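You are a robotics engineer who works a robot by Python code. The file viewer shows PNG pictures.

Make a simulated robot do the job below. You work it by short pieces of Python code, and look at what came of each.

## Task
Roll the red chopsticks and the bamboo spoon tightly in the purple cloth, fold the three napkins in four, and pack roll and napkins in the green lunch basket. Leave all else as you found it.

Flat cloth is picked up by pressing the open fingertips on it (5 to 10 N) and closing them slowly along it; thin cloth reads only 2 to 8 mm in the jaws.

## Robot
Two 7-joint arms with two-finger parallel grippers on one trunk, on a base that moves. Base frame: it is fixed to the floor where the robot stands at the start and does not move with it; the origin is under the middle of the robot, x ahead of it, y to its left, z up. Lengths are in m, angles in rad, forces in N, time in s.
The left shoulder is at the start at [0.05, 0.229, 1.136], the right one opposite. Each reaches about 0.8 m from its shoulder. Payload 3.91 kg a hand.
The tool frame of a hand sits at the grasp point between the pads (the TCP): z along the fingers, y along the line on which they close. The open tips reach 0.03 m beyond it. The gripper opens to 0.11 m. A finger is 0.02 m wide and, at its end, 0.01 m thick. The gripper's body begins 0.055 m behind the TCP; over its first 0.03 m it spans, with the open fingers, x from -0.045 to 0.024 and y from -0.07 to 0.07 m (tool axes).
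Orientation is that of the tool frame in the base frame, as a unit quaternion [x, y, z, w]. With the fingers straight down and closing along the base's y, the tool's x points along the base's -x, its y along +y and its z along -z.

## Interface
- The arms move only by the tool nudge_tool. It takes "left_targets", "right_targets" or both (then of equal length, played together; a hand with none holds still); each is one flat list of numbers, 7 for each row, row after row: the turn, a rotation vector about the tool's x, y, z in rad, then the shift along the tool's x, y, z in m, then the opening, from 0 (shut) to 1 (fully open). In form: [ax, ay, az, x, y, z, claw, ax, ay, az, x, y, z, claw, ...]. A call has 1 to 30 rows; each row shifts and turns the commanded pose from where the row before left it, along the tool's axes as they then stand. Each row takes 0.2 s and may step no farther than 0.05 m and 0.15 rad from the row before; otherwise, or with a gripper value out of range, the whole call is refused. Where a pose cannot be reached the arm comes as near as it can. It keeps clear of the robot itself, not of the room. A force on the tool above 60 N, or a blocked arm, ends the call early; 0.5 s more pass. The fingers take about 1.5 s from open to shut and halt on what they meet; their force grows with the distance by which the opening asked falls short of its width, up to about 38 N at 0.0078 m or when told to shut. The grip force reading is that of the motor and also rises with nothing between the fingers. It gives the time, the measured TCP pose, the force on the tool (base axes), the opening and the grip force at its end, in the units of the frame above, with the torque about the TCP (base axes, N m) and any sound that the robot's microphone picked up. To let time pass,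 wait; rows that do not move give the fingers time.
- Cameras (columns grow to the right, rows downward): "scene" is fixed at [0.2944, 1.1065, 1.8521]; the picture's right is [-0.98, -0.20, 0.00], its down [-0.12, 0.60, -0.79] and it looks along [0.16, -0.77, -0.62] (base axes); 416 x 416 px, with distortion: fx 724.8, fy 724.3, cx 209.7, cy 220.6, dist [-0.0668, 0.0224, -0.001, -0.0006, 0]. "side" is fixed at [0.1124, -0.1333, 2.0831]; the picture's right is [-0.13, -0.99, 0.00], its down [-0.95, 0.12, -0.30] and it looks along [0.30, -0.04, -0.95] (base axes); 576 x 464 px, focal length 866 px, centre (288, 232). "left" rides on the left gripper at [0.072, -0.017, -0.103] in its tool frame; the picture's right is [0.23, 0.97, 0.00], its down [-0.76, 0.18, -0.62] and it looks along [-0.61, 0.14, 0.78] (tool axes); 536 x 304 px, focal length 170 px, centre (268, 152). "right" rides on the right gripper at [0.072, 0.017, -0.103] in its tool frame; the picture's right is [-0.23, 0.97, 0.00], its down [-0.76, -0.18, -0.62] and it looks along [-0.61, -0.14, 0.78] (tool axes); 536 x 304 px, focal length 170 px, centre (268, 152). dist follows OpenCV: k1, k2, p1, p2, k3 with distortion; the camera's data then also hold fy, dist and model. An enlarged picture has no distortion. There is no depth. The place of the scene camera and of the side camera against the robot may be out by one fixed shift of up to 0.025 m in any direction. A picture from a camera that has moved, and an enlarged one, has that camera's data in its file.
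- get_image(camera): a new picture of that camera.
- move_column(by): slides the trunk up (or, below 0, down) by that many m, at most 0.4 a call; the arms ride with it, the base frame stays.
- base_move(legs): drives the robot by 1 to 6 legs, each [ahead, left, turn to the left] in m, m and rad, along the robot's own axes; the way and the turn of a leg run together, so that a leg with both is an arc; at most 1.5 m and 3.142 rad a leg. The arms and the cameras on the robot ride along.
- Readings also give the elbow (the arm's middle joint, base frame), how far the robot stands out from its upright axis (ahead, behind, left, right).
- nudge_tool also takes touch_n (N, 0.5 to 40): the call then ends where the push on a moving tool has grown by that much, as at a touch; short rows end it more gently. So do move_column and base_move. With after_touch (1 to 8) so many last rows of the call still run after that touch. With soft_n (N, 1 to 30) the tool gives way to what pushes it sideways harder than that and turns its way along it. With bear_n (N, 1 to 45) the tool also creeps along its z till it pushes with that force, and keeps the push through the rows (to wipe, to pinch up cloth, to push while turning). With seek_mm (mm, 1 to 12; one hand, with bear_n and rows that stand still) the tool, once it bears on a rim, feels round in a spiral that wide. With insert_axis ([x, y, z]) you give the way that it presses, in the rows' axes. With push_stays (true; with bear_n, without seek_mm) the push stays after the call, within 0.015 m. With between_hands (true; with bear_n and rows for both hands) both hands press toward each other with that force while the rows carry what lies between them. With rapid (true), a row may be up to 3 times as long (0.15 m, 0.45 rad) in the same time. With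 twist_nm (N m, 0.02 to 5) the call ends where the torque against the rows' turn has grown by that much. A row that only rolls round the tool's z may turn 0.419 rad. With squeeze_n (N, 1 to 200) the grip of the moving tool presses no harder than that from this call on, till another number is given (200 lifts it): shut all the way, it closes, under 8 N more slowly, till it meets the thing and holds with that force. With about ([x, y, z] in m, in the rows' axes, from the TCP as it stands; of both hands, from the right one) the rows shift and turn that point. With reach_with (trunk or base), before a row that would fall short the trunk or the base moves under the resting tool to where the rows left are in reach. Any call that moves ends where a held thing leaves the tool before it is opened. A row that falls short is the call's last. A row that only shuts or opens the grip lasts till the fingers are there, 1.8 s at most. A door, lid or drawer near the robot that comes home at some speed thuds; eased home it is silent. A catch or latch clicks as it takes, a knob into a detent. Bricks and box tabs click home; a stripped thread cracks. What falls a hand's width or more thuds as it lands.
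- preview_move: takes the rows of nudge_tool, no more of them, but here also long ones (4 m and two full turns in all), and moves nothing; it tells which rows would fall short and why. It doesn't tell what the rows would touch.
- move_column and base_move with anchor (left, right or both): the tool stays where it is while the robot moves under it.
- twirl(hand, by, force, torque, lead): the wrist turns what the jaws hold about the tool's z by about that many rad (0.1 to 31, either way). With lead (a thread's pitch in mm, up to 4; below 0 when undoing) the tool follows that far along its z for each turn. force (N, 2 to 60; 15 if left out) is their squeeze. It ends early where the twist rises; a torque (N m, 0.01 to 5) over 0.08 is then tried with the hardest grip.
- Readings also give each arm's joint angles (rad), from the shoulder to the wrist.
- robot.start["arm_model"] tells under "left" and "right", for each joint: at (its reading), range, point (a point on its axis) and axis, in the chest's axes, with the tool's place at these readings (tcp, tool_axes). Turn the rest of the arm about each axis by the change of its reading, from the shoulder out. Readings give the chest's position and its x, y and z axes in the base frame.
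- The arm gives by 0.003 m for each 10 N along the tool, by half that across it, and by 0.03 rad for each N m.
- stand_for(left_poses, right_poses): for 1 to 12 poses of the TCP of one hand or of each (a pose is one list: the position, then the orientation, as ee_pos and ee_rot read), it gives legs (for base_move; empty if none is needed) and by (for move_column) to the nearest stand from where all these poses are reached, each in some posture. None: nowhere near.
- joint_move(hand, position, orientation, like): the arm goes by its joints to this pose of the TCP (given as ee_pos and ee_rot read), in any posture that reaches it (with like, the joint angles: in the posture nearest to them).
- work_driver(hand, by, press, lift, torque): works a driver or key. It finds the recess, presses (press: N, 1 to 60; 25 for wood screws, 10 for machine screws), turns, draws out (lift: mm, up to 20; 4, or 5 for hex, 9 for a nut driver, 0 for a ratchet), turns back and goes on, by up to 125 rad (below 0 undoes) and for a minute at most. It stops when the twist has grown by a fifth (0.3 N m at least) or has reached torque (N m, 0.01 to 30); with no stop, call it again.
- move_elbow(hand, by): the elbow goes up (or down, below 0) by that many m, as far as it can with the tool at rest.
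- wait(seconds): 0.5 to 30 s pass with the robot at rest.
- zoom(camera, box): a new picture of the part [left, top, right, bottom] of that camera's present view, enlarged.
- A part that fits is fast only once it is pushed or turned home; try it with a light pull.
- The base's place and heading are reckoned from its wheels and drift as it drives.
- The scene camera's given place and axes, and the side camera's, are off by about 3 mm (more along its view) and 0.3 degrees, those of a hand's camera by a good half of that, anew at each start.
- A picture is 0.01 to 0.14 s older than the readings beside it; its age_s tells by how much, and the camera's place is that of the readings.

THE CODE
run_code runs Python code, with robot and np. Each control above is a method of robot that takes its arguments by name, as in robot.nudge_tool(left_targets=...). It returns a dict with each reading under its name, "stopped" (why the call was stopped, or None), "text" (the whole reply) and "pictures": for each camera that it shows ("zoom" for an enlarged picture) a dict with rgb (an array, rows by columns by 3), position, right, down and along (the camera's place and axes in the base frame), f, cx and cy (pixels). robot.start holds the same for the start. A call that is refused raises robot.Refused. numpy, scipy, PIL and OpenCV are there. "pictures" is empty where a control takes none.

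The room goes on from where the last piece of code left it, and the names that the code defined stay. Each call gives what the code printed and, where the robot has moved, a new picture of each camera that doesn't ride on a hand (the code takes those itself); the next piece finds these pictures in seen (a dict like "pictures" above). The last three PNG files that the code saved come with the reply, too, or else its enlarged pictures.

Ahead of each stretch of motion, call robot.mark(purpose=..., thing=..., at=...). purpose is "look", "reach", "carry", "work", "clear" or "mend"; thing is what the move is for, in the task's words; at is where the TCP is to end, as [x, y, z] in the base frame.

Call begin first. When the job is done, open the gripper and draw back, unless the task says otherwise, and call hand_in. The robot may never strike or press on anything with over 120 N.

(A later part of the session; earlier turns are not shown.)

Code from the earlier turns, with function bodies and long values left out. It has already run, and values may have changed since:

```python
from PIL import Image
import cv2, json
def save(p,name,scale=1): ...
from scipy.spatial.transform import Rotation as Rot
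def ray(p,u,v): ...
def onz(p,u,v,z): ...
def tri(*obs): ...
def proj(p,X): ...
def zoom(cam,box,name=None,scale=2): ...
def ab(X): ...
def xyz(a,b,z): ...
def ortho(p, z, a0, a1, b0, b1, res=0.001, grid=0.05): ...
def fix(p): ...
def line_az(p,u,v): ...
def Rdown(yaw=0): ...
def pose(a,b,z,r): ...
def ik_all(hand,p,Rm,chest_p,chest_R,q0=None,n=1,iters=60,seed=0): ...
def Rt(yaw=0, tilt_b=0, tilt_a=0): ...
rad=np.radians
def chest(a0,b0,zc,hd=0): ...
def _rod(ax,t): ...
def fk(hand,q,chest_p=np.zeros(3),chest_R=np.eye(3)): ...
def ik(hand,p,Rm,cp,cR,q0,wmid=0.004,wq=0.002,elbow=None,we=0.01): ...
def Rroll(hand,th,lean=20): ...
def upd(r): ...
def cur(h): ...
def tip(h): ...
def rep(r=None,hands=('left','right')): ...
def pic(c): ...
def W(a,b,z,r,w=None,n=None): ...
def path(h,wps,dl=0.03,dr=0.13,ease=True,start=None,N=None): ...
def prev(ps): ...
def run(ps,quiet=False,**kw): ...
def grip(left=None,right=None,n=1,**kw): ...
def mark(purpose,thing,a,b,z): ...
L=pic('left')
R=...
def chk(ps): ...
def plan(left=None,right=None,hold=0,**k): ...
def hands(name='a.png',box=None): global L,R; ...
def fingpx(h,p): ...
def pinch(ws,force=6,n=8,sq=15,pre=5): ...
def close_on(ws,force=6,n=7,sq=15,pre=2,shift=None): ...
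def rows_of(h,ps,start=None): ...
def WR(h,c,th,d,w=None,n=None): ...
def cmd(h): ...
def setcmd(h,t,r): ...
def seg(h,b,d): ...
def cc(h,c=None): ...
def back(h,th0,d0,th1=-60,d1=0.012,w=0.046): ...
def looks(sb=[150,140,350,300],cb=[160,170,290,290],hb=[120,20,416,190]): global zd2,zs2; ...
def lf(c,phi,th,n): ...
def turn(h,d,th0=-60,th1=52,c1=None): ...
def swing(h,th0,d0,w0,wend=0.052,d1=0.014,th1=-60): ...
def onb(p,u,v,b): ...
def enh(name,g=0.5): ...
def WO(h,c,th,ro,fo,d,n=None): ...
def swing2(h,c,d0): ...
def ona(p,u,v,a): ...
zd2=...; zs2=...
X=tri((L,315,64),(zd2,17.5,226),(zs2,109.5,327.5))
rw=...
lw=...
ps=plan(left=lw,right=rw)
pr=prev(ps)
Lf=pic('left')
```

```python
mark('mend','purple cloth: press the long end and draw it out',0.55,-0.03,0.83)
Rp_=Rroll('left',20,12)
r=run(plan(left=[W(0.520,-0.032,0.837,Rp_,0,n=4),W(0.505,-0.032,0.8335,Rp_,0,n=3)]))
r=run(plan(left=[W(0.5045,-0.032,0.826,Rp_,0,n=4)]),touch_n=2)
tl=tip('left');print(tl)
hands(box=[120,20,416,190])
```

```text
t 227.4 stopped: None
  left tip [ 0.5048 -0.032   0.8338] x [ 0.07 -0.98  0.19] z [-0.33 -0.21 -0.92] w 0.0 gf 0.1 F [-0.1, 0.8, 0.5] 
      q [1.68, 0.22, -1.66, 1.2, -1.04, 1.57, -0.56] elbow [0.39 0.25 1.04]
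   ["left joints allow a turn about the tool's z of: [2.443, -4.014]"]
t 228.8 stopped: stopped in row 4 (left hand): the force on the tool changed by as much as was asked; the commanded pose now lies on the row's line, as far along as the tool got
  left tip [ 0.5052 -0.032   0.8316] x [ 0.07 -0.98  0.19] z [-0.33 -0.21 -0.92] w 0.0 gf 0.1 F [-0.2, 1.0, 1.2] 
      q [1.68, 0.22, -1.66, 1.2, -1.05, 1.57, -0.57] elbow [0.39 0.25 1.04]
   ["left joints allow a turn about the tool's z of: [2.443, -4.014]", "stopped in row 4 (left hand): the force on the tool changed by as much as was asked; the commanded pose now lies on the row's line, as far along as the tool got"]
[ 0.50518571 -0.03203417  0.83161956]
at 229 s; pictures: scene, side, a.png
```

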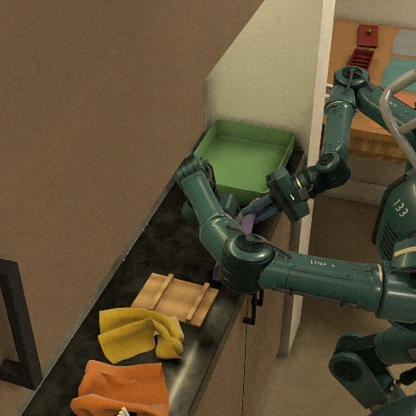

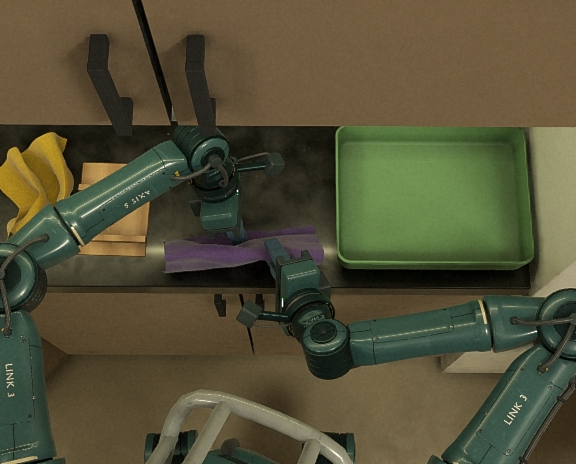

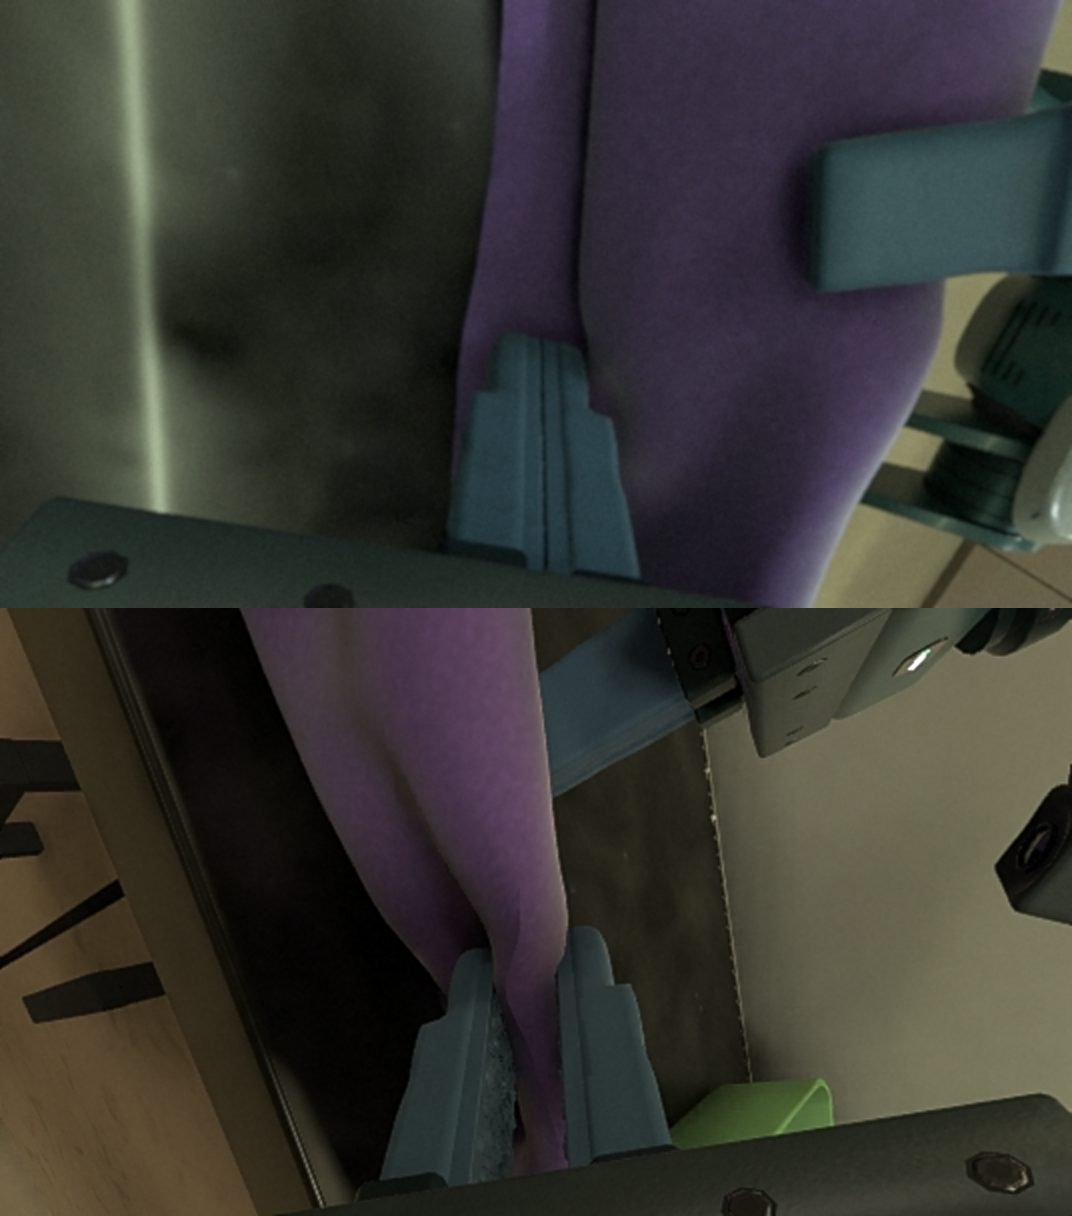

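```python
r=run(plan(left=[W(0.5052,-0.032,0.8312,Rp_,0,n=2),W(0.555,-0.032,0.8302,Rroll('left',10,12),0,n=7)]),bear_n=3)
looks()
```

```text
t 234.2 stopped: None
  left tip [ 0.5518 -0.0332  0.8293] x [ 0.03 -0.98  0.21] z [-0.17 -0.21 -0.96] w 0.0 gf 0.0 F [-2.3, 0.1, 6.8] 
      q [1.69, 0.19, -1.66, 1.13, -1.16, 1.5, -0.65] elbow [0.39 0.24 1.04]
   ["left joints allow a turn about the tool's z of: [2.269, -4.014]"]
at 236 s; pictures: scene, side, a.png, b.png, c.png
```

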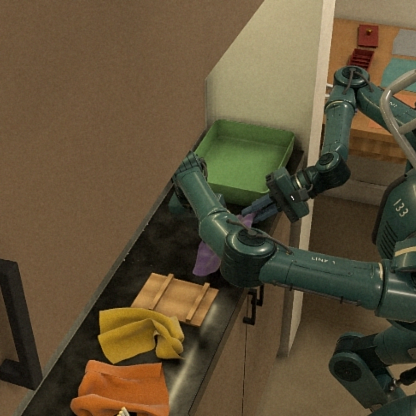

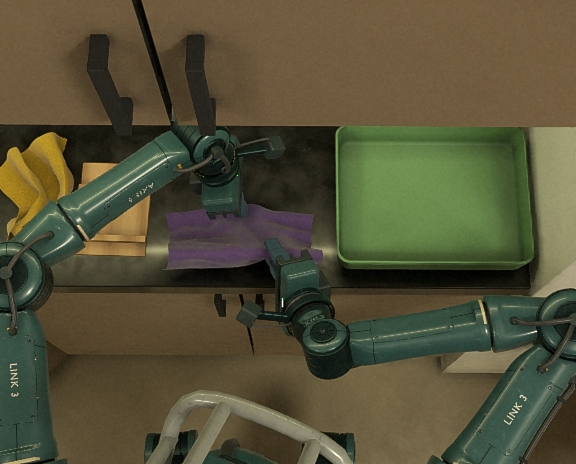

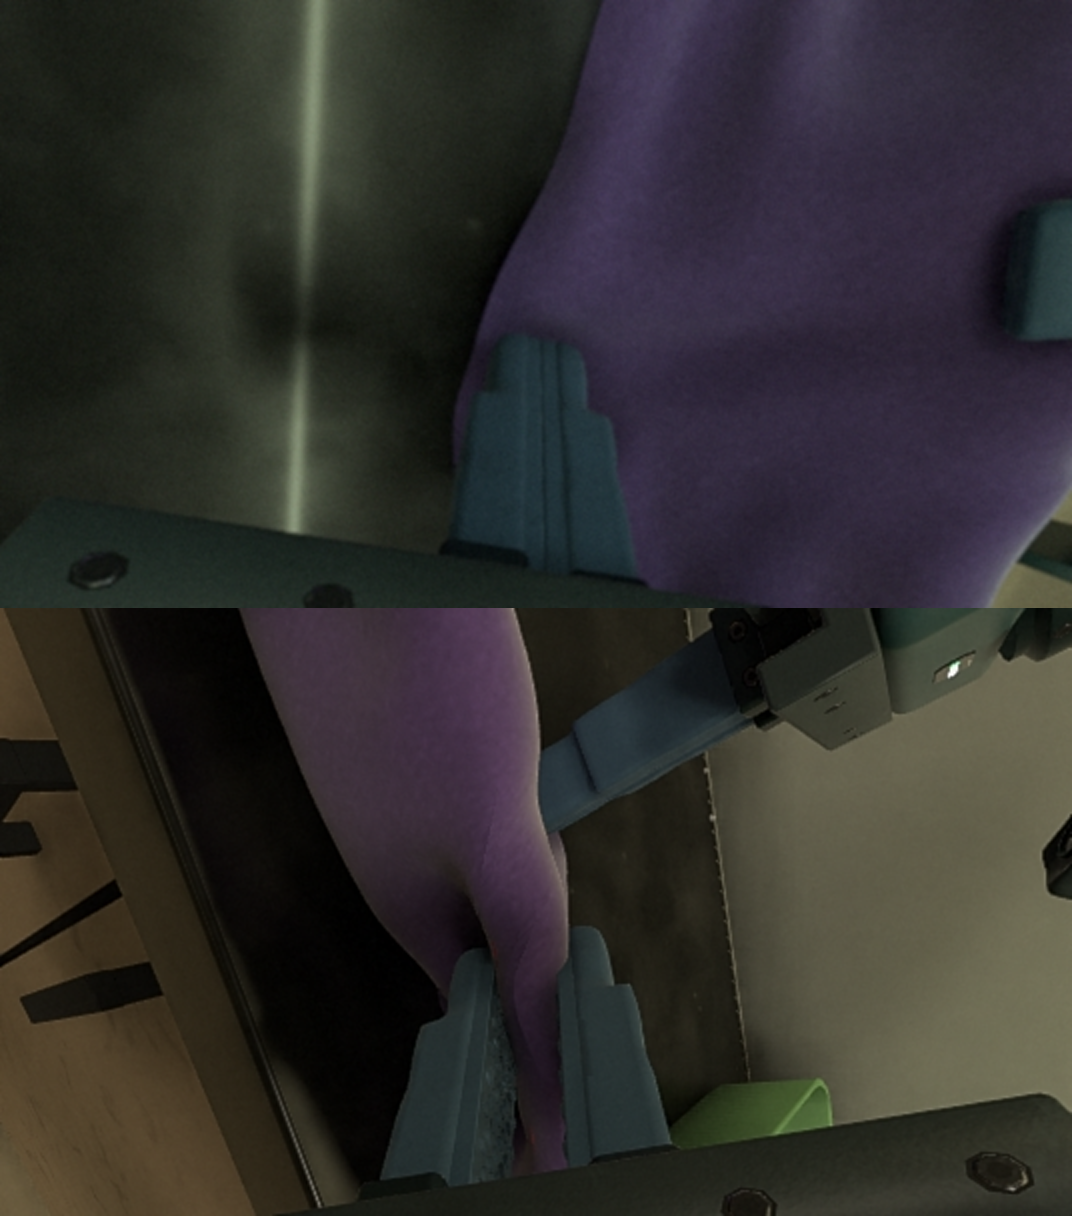

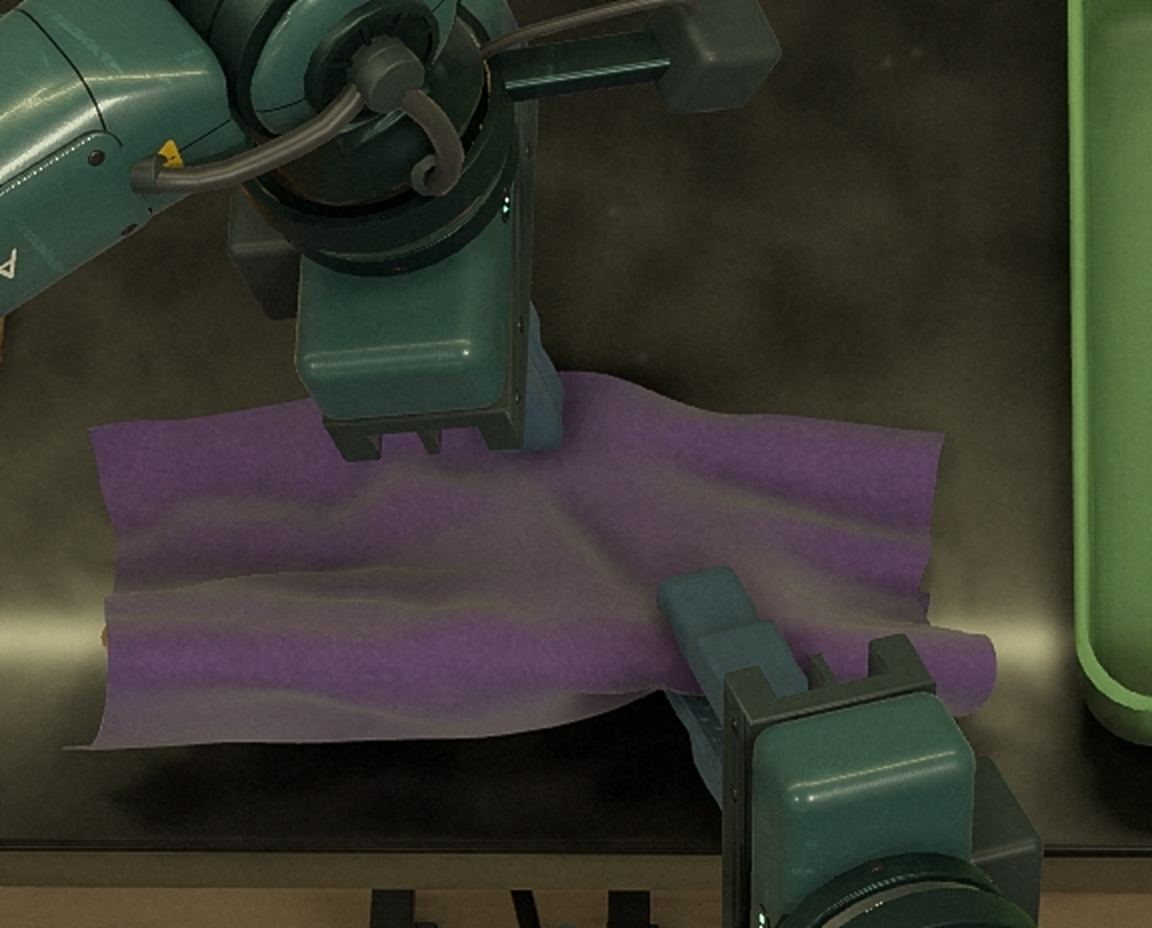

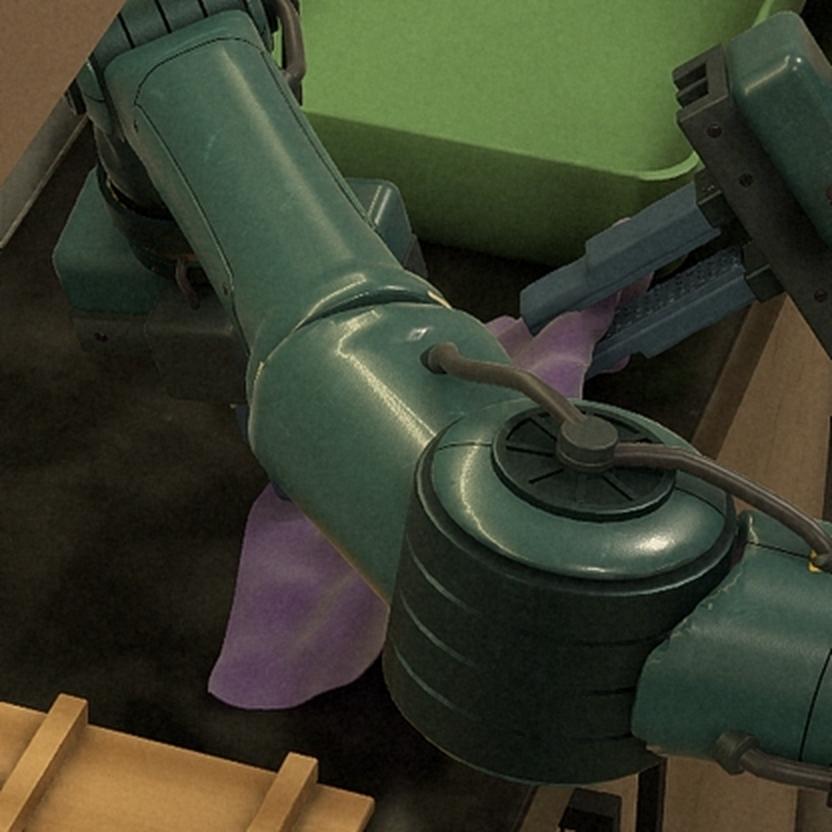

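```python
def yawR(r,deg):return Rot.from_rotvec([0,0,rad(deg)])*r
rr_=yawR(Rroll('right',-12,20),2.5)
rw=[W(0.498,-0.077,0.848,yawR(Rroll('right',-33,20),1.5),0,n=5),W(0.506,-0.077,0.829,rr_,0,n=6)]
tl=tip('left')
lw=[W(0.570,tl[1],tl[2],Rroll('left',8,12),0,n=5),W(0.586,tl[1],tl[2],Rroll('left',6,12),0,n=6)]
ps=plan(left=lw,right=rw);pr=prev(ps)
mark('mend','purple cloth: set the utensils down near its edge',0.506,-0.077,0.829)
if 'every row is in reach' in pr['text']:
    r=run(ps);looks()
```

```text
preview [13, 13] every row is in reach
t 241.6 stopped: None
  left tip [ 0.5879 -0.0329  0.8289] x [ 0.02 -0.98  0.21] z [-0.1  -0.21 -0.97] w 0.0 gf 0.1 F [-0.2, 0.3, 0.6] 
      q [1.7, 0.14, -1.67, 1.0, -1.21, 1.47, -0.72] elbow [0.4  0.22 1.04]
  right tip [ 0.5059 -0.0767  0.8287] x [-0.11  0.94  0.34] z [ 0.18  0.35 -0.92] w 0.0119 gf 12.4 F [0.2, 0.6, -0.7] 
      q [1.74, 0.65, -1.69, 1.88, -1.51, 1.11, -0.41] elbow [ 0.35 -0.43  1.05]
   ["left joints allow a turn about the tool's z of: [2.269, -3.84]", "right joints allow a turn about the tool's z of: [3.84, -2.443]"]
at 243 s; pictures: scene, side, a.png, b.png, c.png
```

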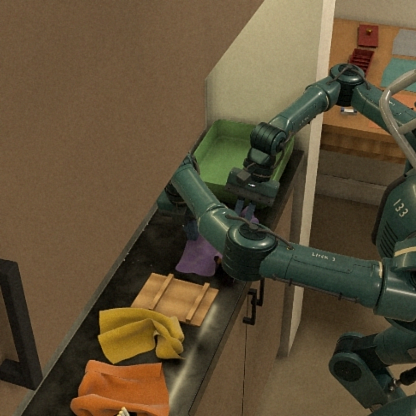

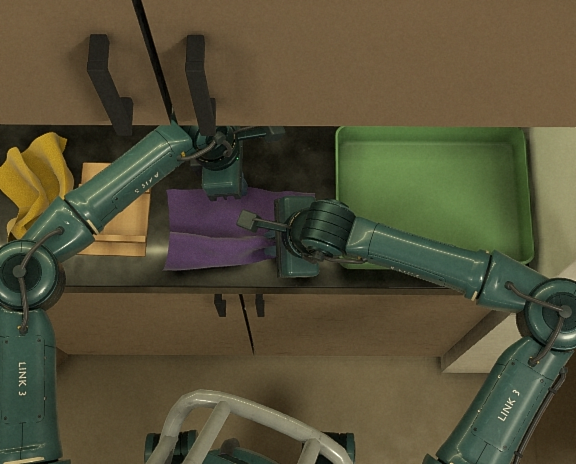

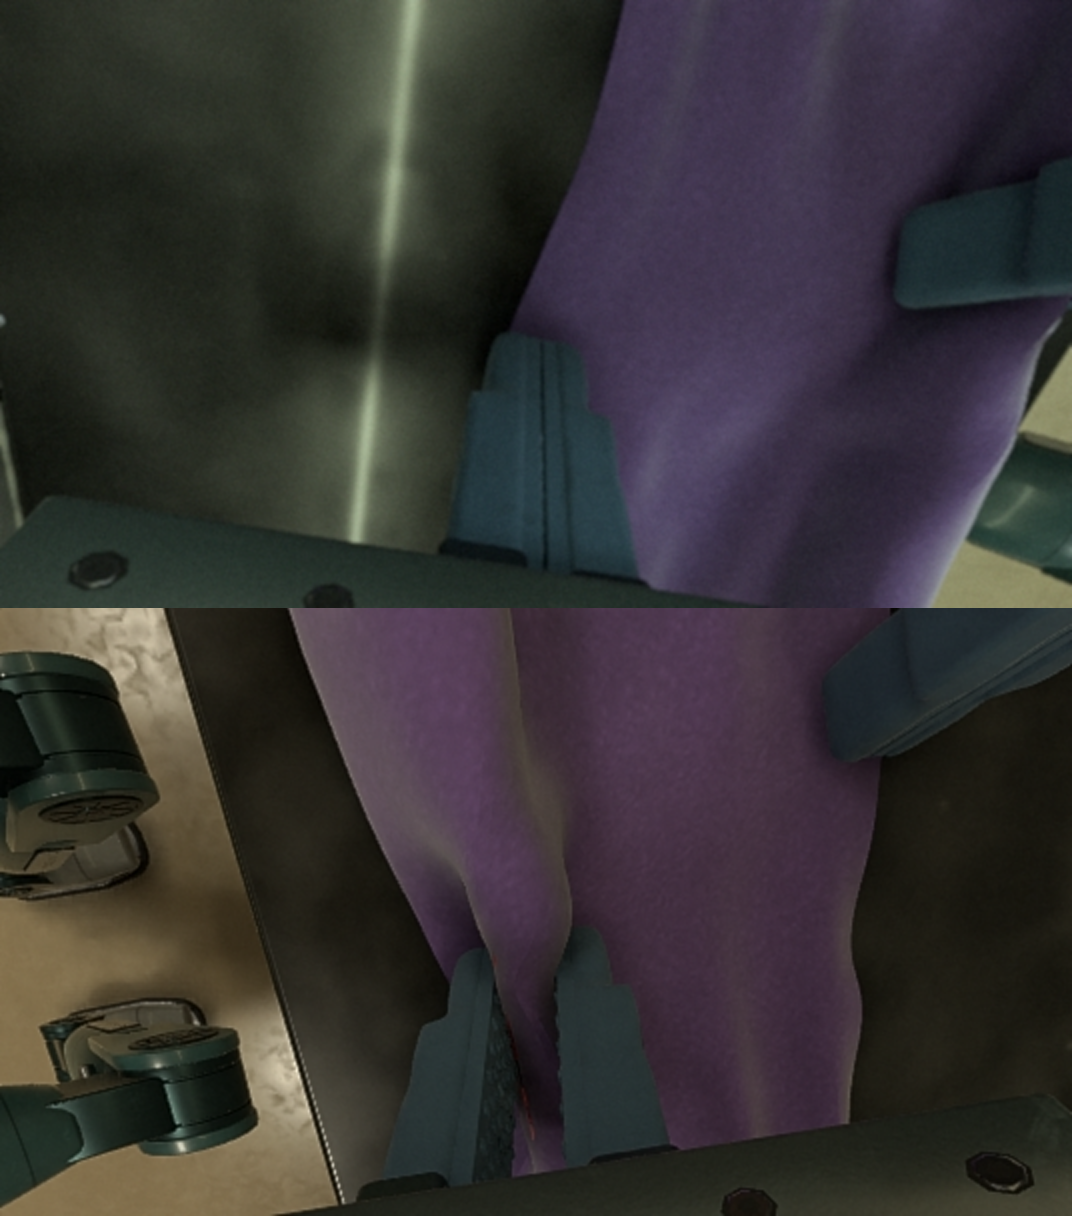

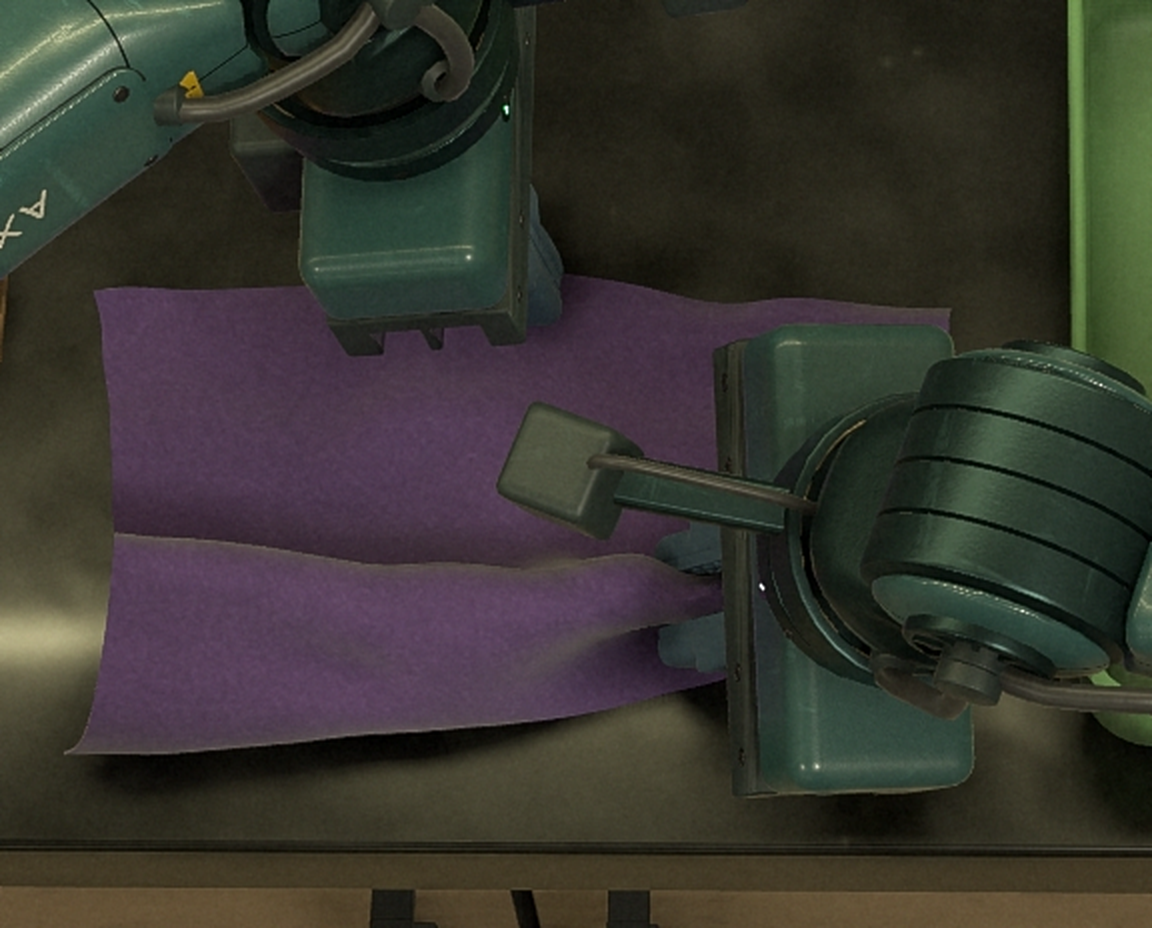

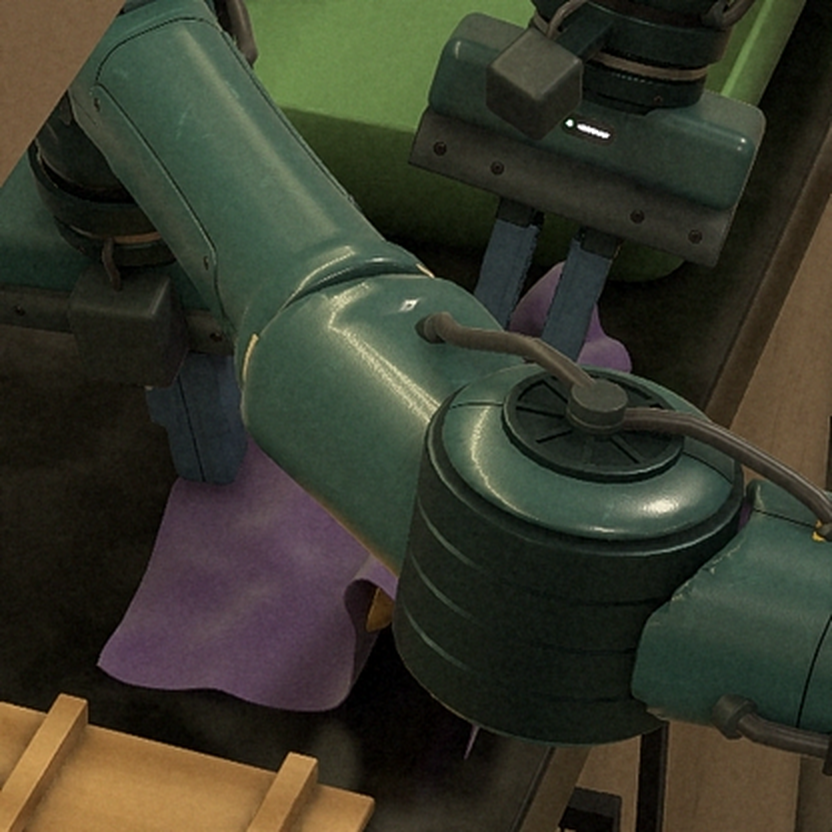

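```python
tr=tip('right');tl=tip('left')
rw=[W(tr[0],tr[1],tr[2]+0.001,rr_,0.02,n=3),W(tr[0],tr[1],tr[2]+0.003,rr_,0.036,n=3),W(tr[0]-0.005,-0.088,0.868,Rroll('right',-8,16),0.04,n=5)]
Rp_=Rroll('left',2,12)
lw=[W(tl[0],tl[1],tl[2],Rroll('left',6,12),0,n=6),W(0.582,tl[1],0.836,Rroll('left',4,12),0,n=2),W(0.570,-0.036,0.8315,Rp_,0,n=3)]
ps=plan(left=lw,right=rw,hold=1);pr=prev(ps)
mark('mend','purple cloth: let the utensils down under it',0.50,-0.088,0.868)
if 'every row is in reach' in pr['text']:
    r=run(ps);looks()
```

```text
preview [14, 14] every row is in reach
t 249.0 stopped: None
  left tip [ 0.5704 -0.0358  0.8317] x [ 0.01 -0.98  0.21] z [-0.04 -0.21 -0.98] w 0.0 gf 0.1 F [0.0, -0.4, 0.5] 
      q [1.72, 0.21, -1.68, 1.19, -1.25, 1.4, -0.61] elbow [0.39 0.24 1.05]
  right tip [ 0.5013 -0.0881  0.8687] x [-0.04  0.96  0.27] z [ 0.13  0.27 -0.95] w 0.0389 gf 0.1 F [0.6, 0.6, -0.3] 
      q [1.82, 0.62, -1.65, 1.82, -1.38, 1.28, -0.39] elbow [ 0.35 -0.42  1.07]
   ["left joints allow a turn about the tool's z of: [2.269, -4.014]", "right joints allow a turn about the tool's z of: [3.84, -2.618]"]
at 249 s; pictures: scene, side, a.png, b.png, c.png
```

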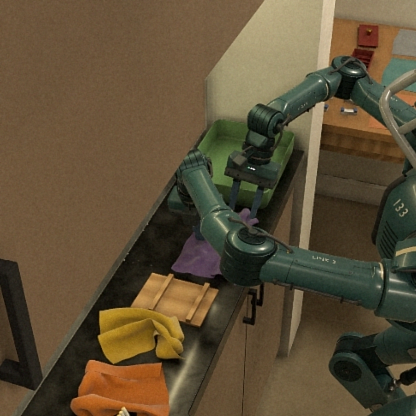

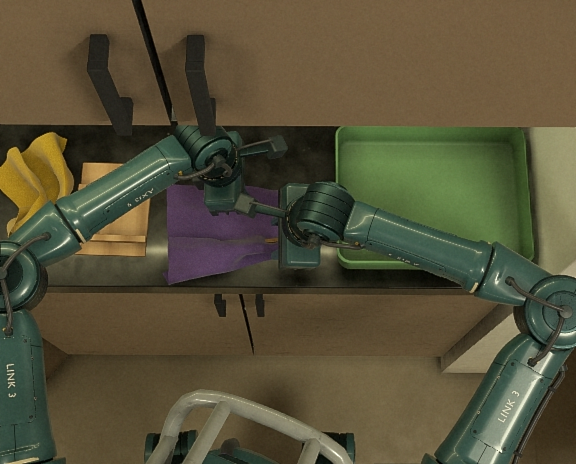

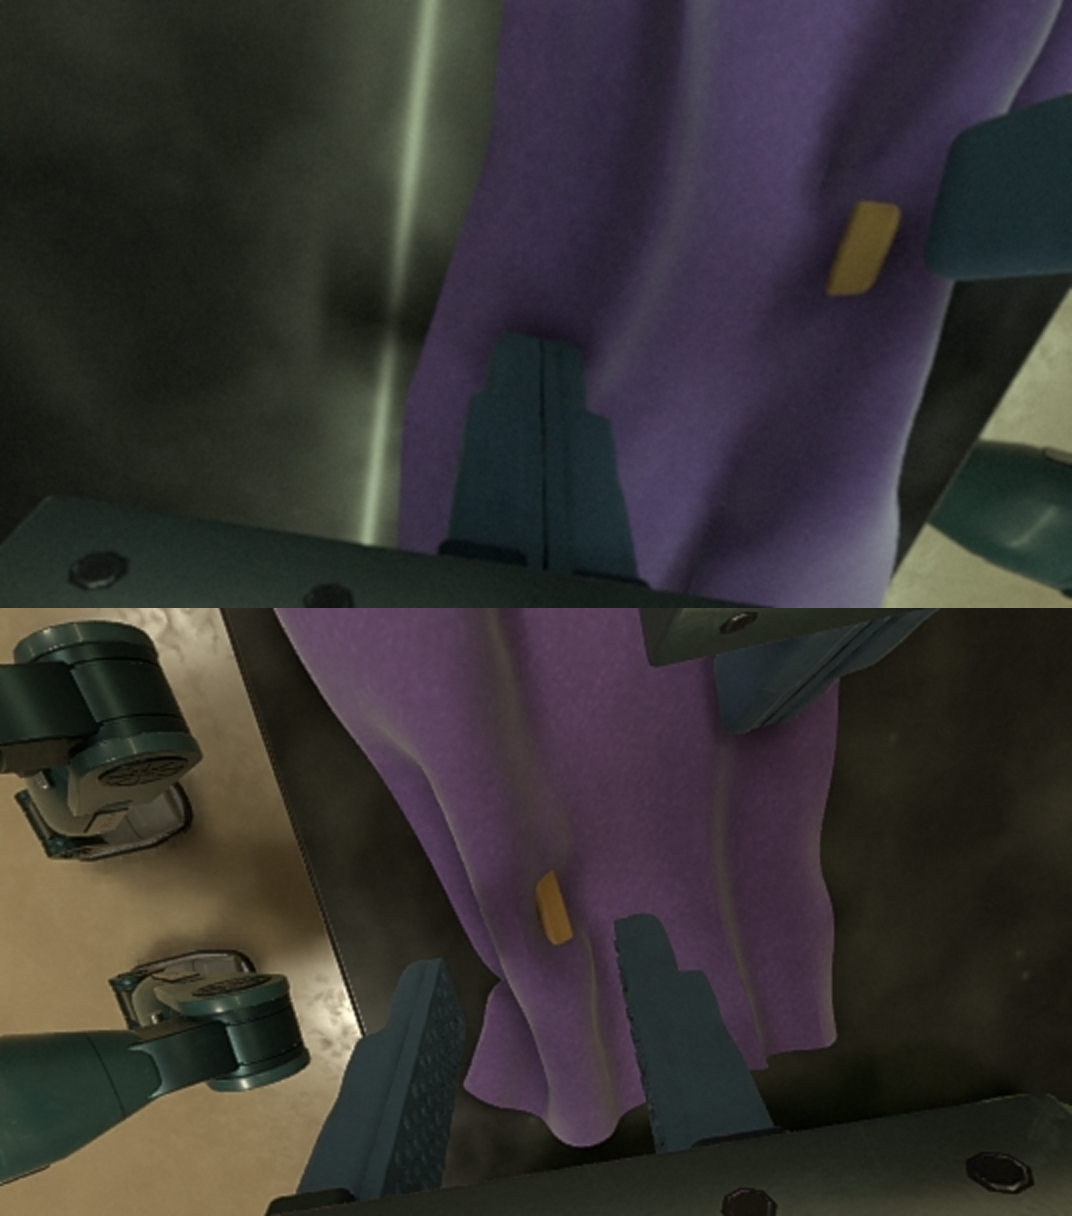

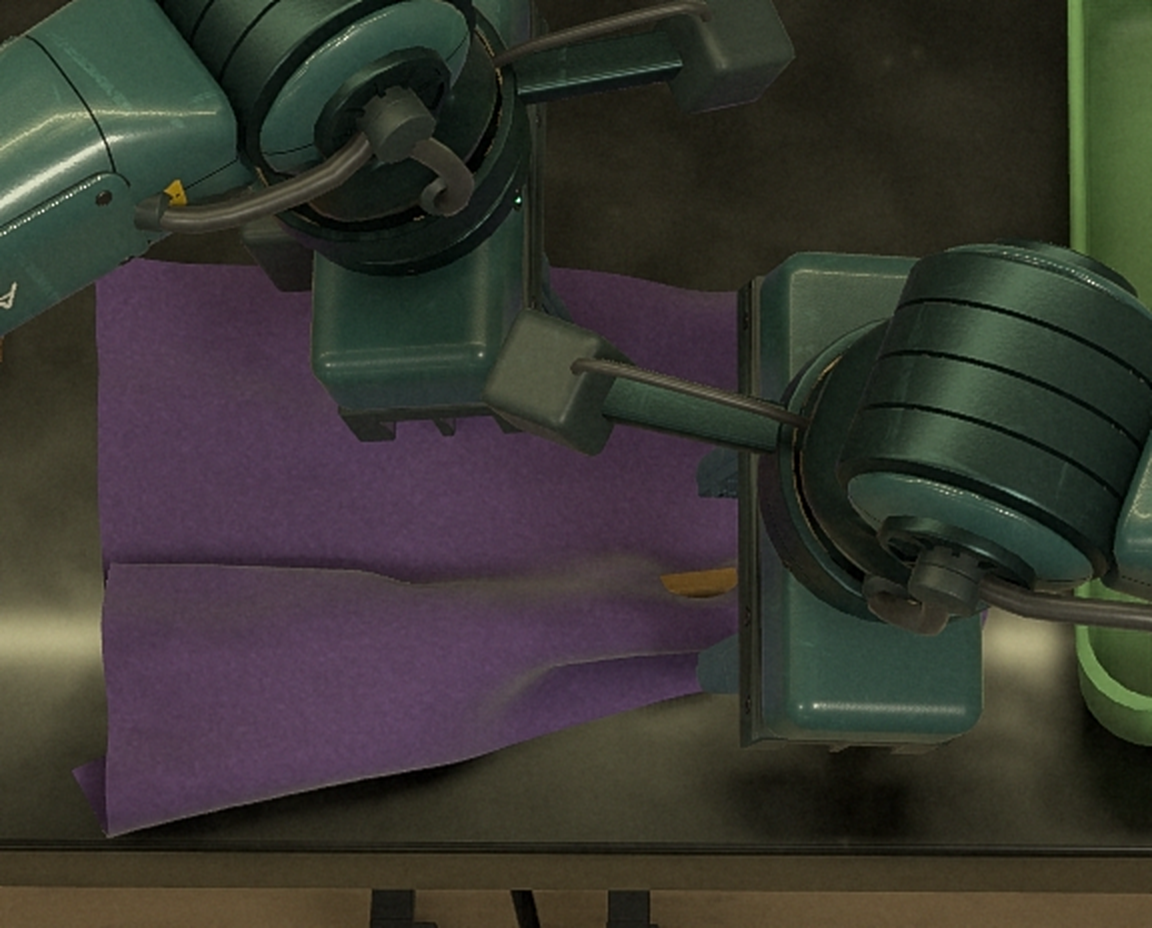

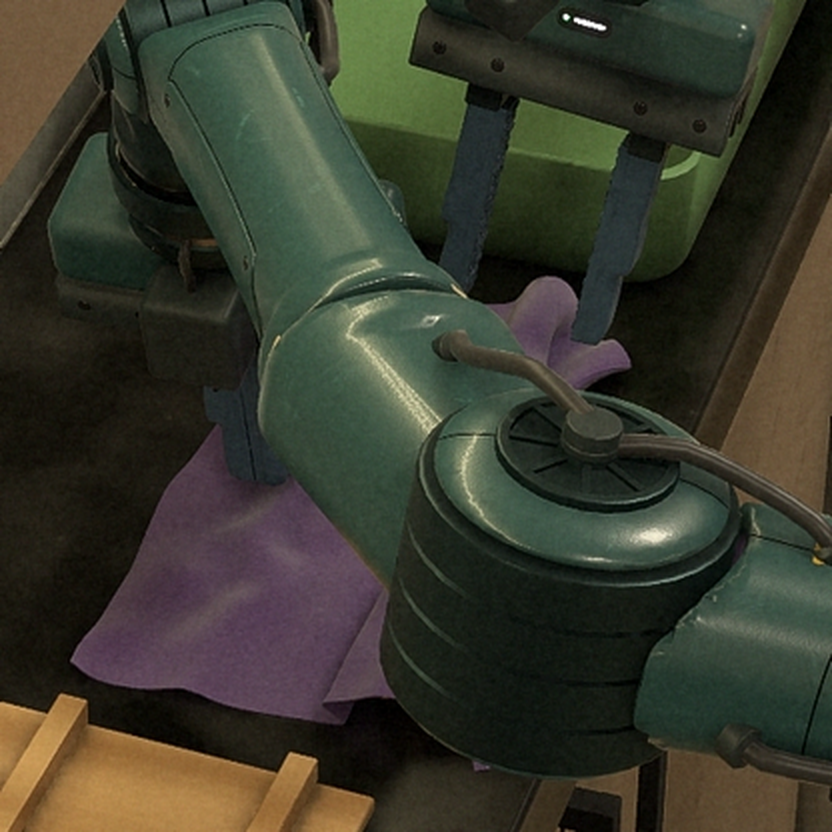

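```python
Rz=zoom('right',[225,70,325,160],'a.png');enh('a.png',0.7)
Lz=zoom('left',[310,40,400,130],'b.png');enh('b.png',0.7)
z2=fix(zoom('side',[240,220,300,268],'c.png'));enh('c.png',0.7)
for l,r_ in[((880,204),(562,940-608)),((845,295),(548,872-608))]:
    X,e=tri((L,l[0]/2,l[1]/2),(R,r_[0]/2,r_[1]/2));print(np.round(ab(X),4),e)
```

```text
[ 0.5105 -0.0863  0.8452] [0.0027, 0.0027]
[ 0.5101 -0.0676  0.8466] [0.0028, 0.0028]
at 249 s; pictures: a.png, b.png, c.png
```

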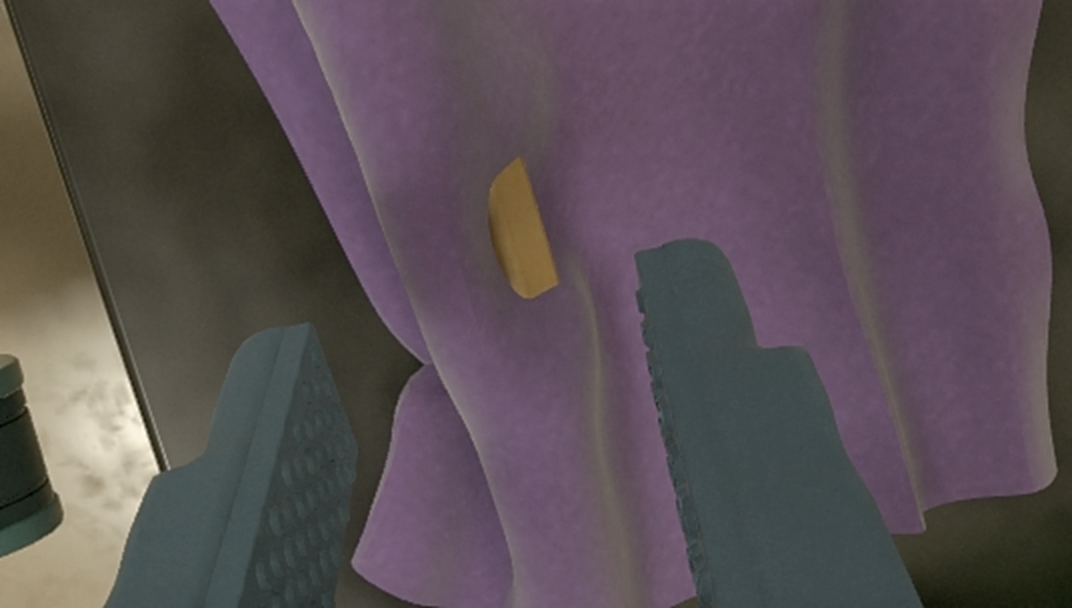

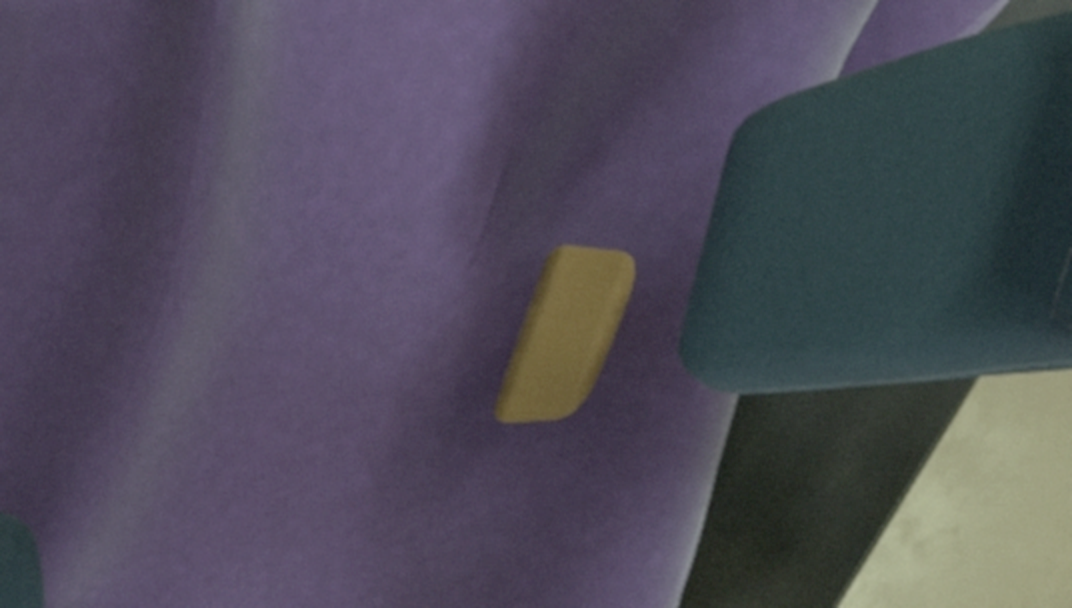

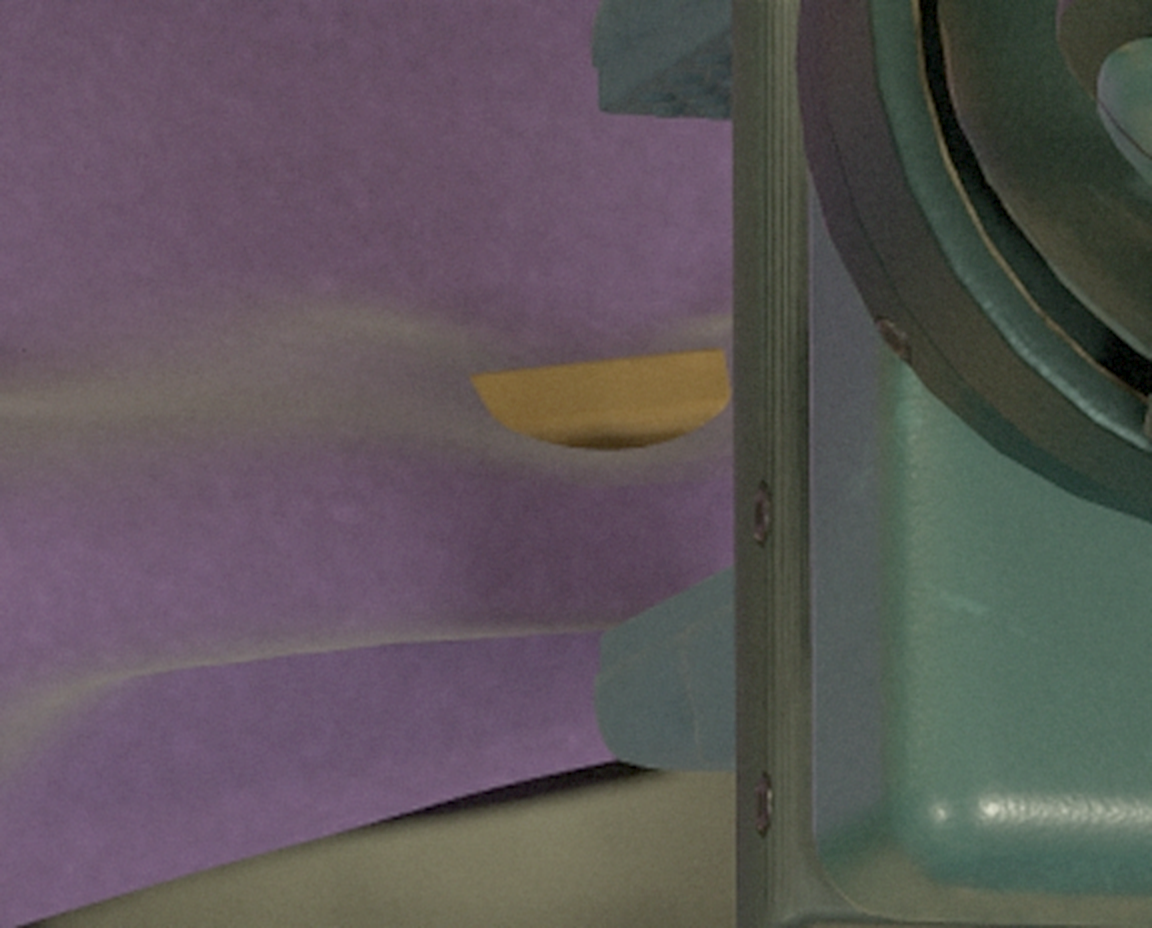

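```python
mark('mend','purple cloth: draw it over the utensils till they lie near its edge',0.595,-0.042,0.829)
r=run(plan(left=[W(0.5704,-0.036,0.8285,Rp_,0,n=2),W(0.595,-0.043,0.8285,Rroll('left',0,12),0,n=6)]),bear_n=3)
looks()
```

```text
t 251.4 stopped: None
  left tip [ 0.5946 -0.0435  0.8281] x [ 0.   -0.98  0.21] z [-0.   -0.21 -0.98] w 0.0 gf 0.0 F [-0.3, 0.7, 2.2] 
      q [1.7, 0.15, -1.68, 1.07, -1.28, 1.39, -0.67] elbow [0.39 0.23 1.04]
   ["left joints allow a turn about the tool's z of: [2.269, -3.84]"]
at 251 s; pictures: scene, side, a.png, b.png, c.png
```

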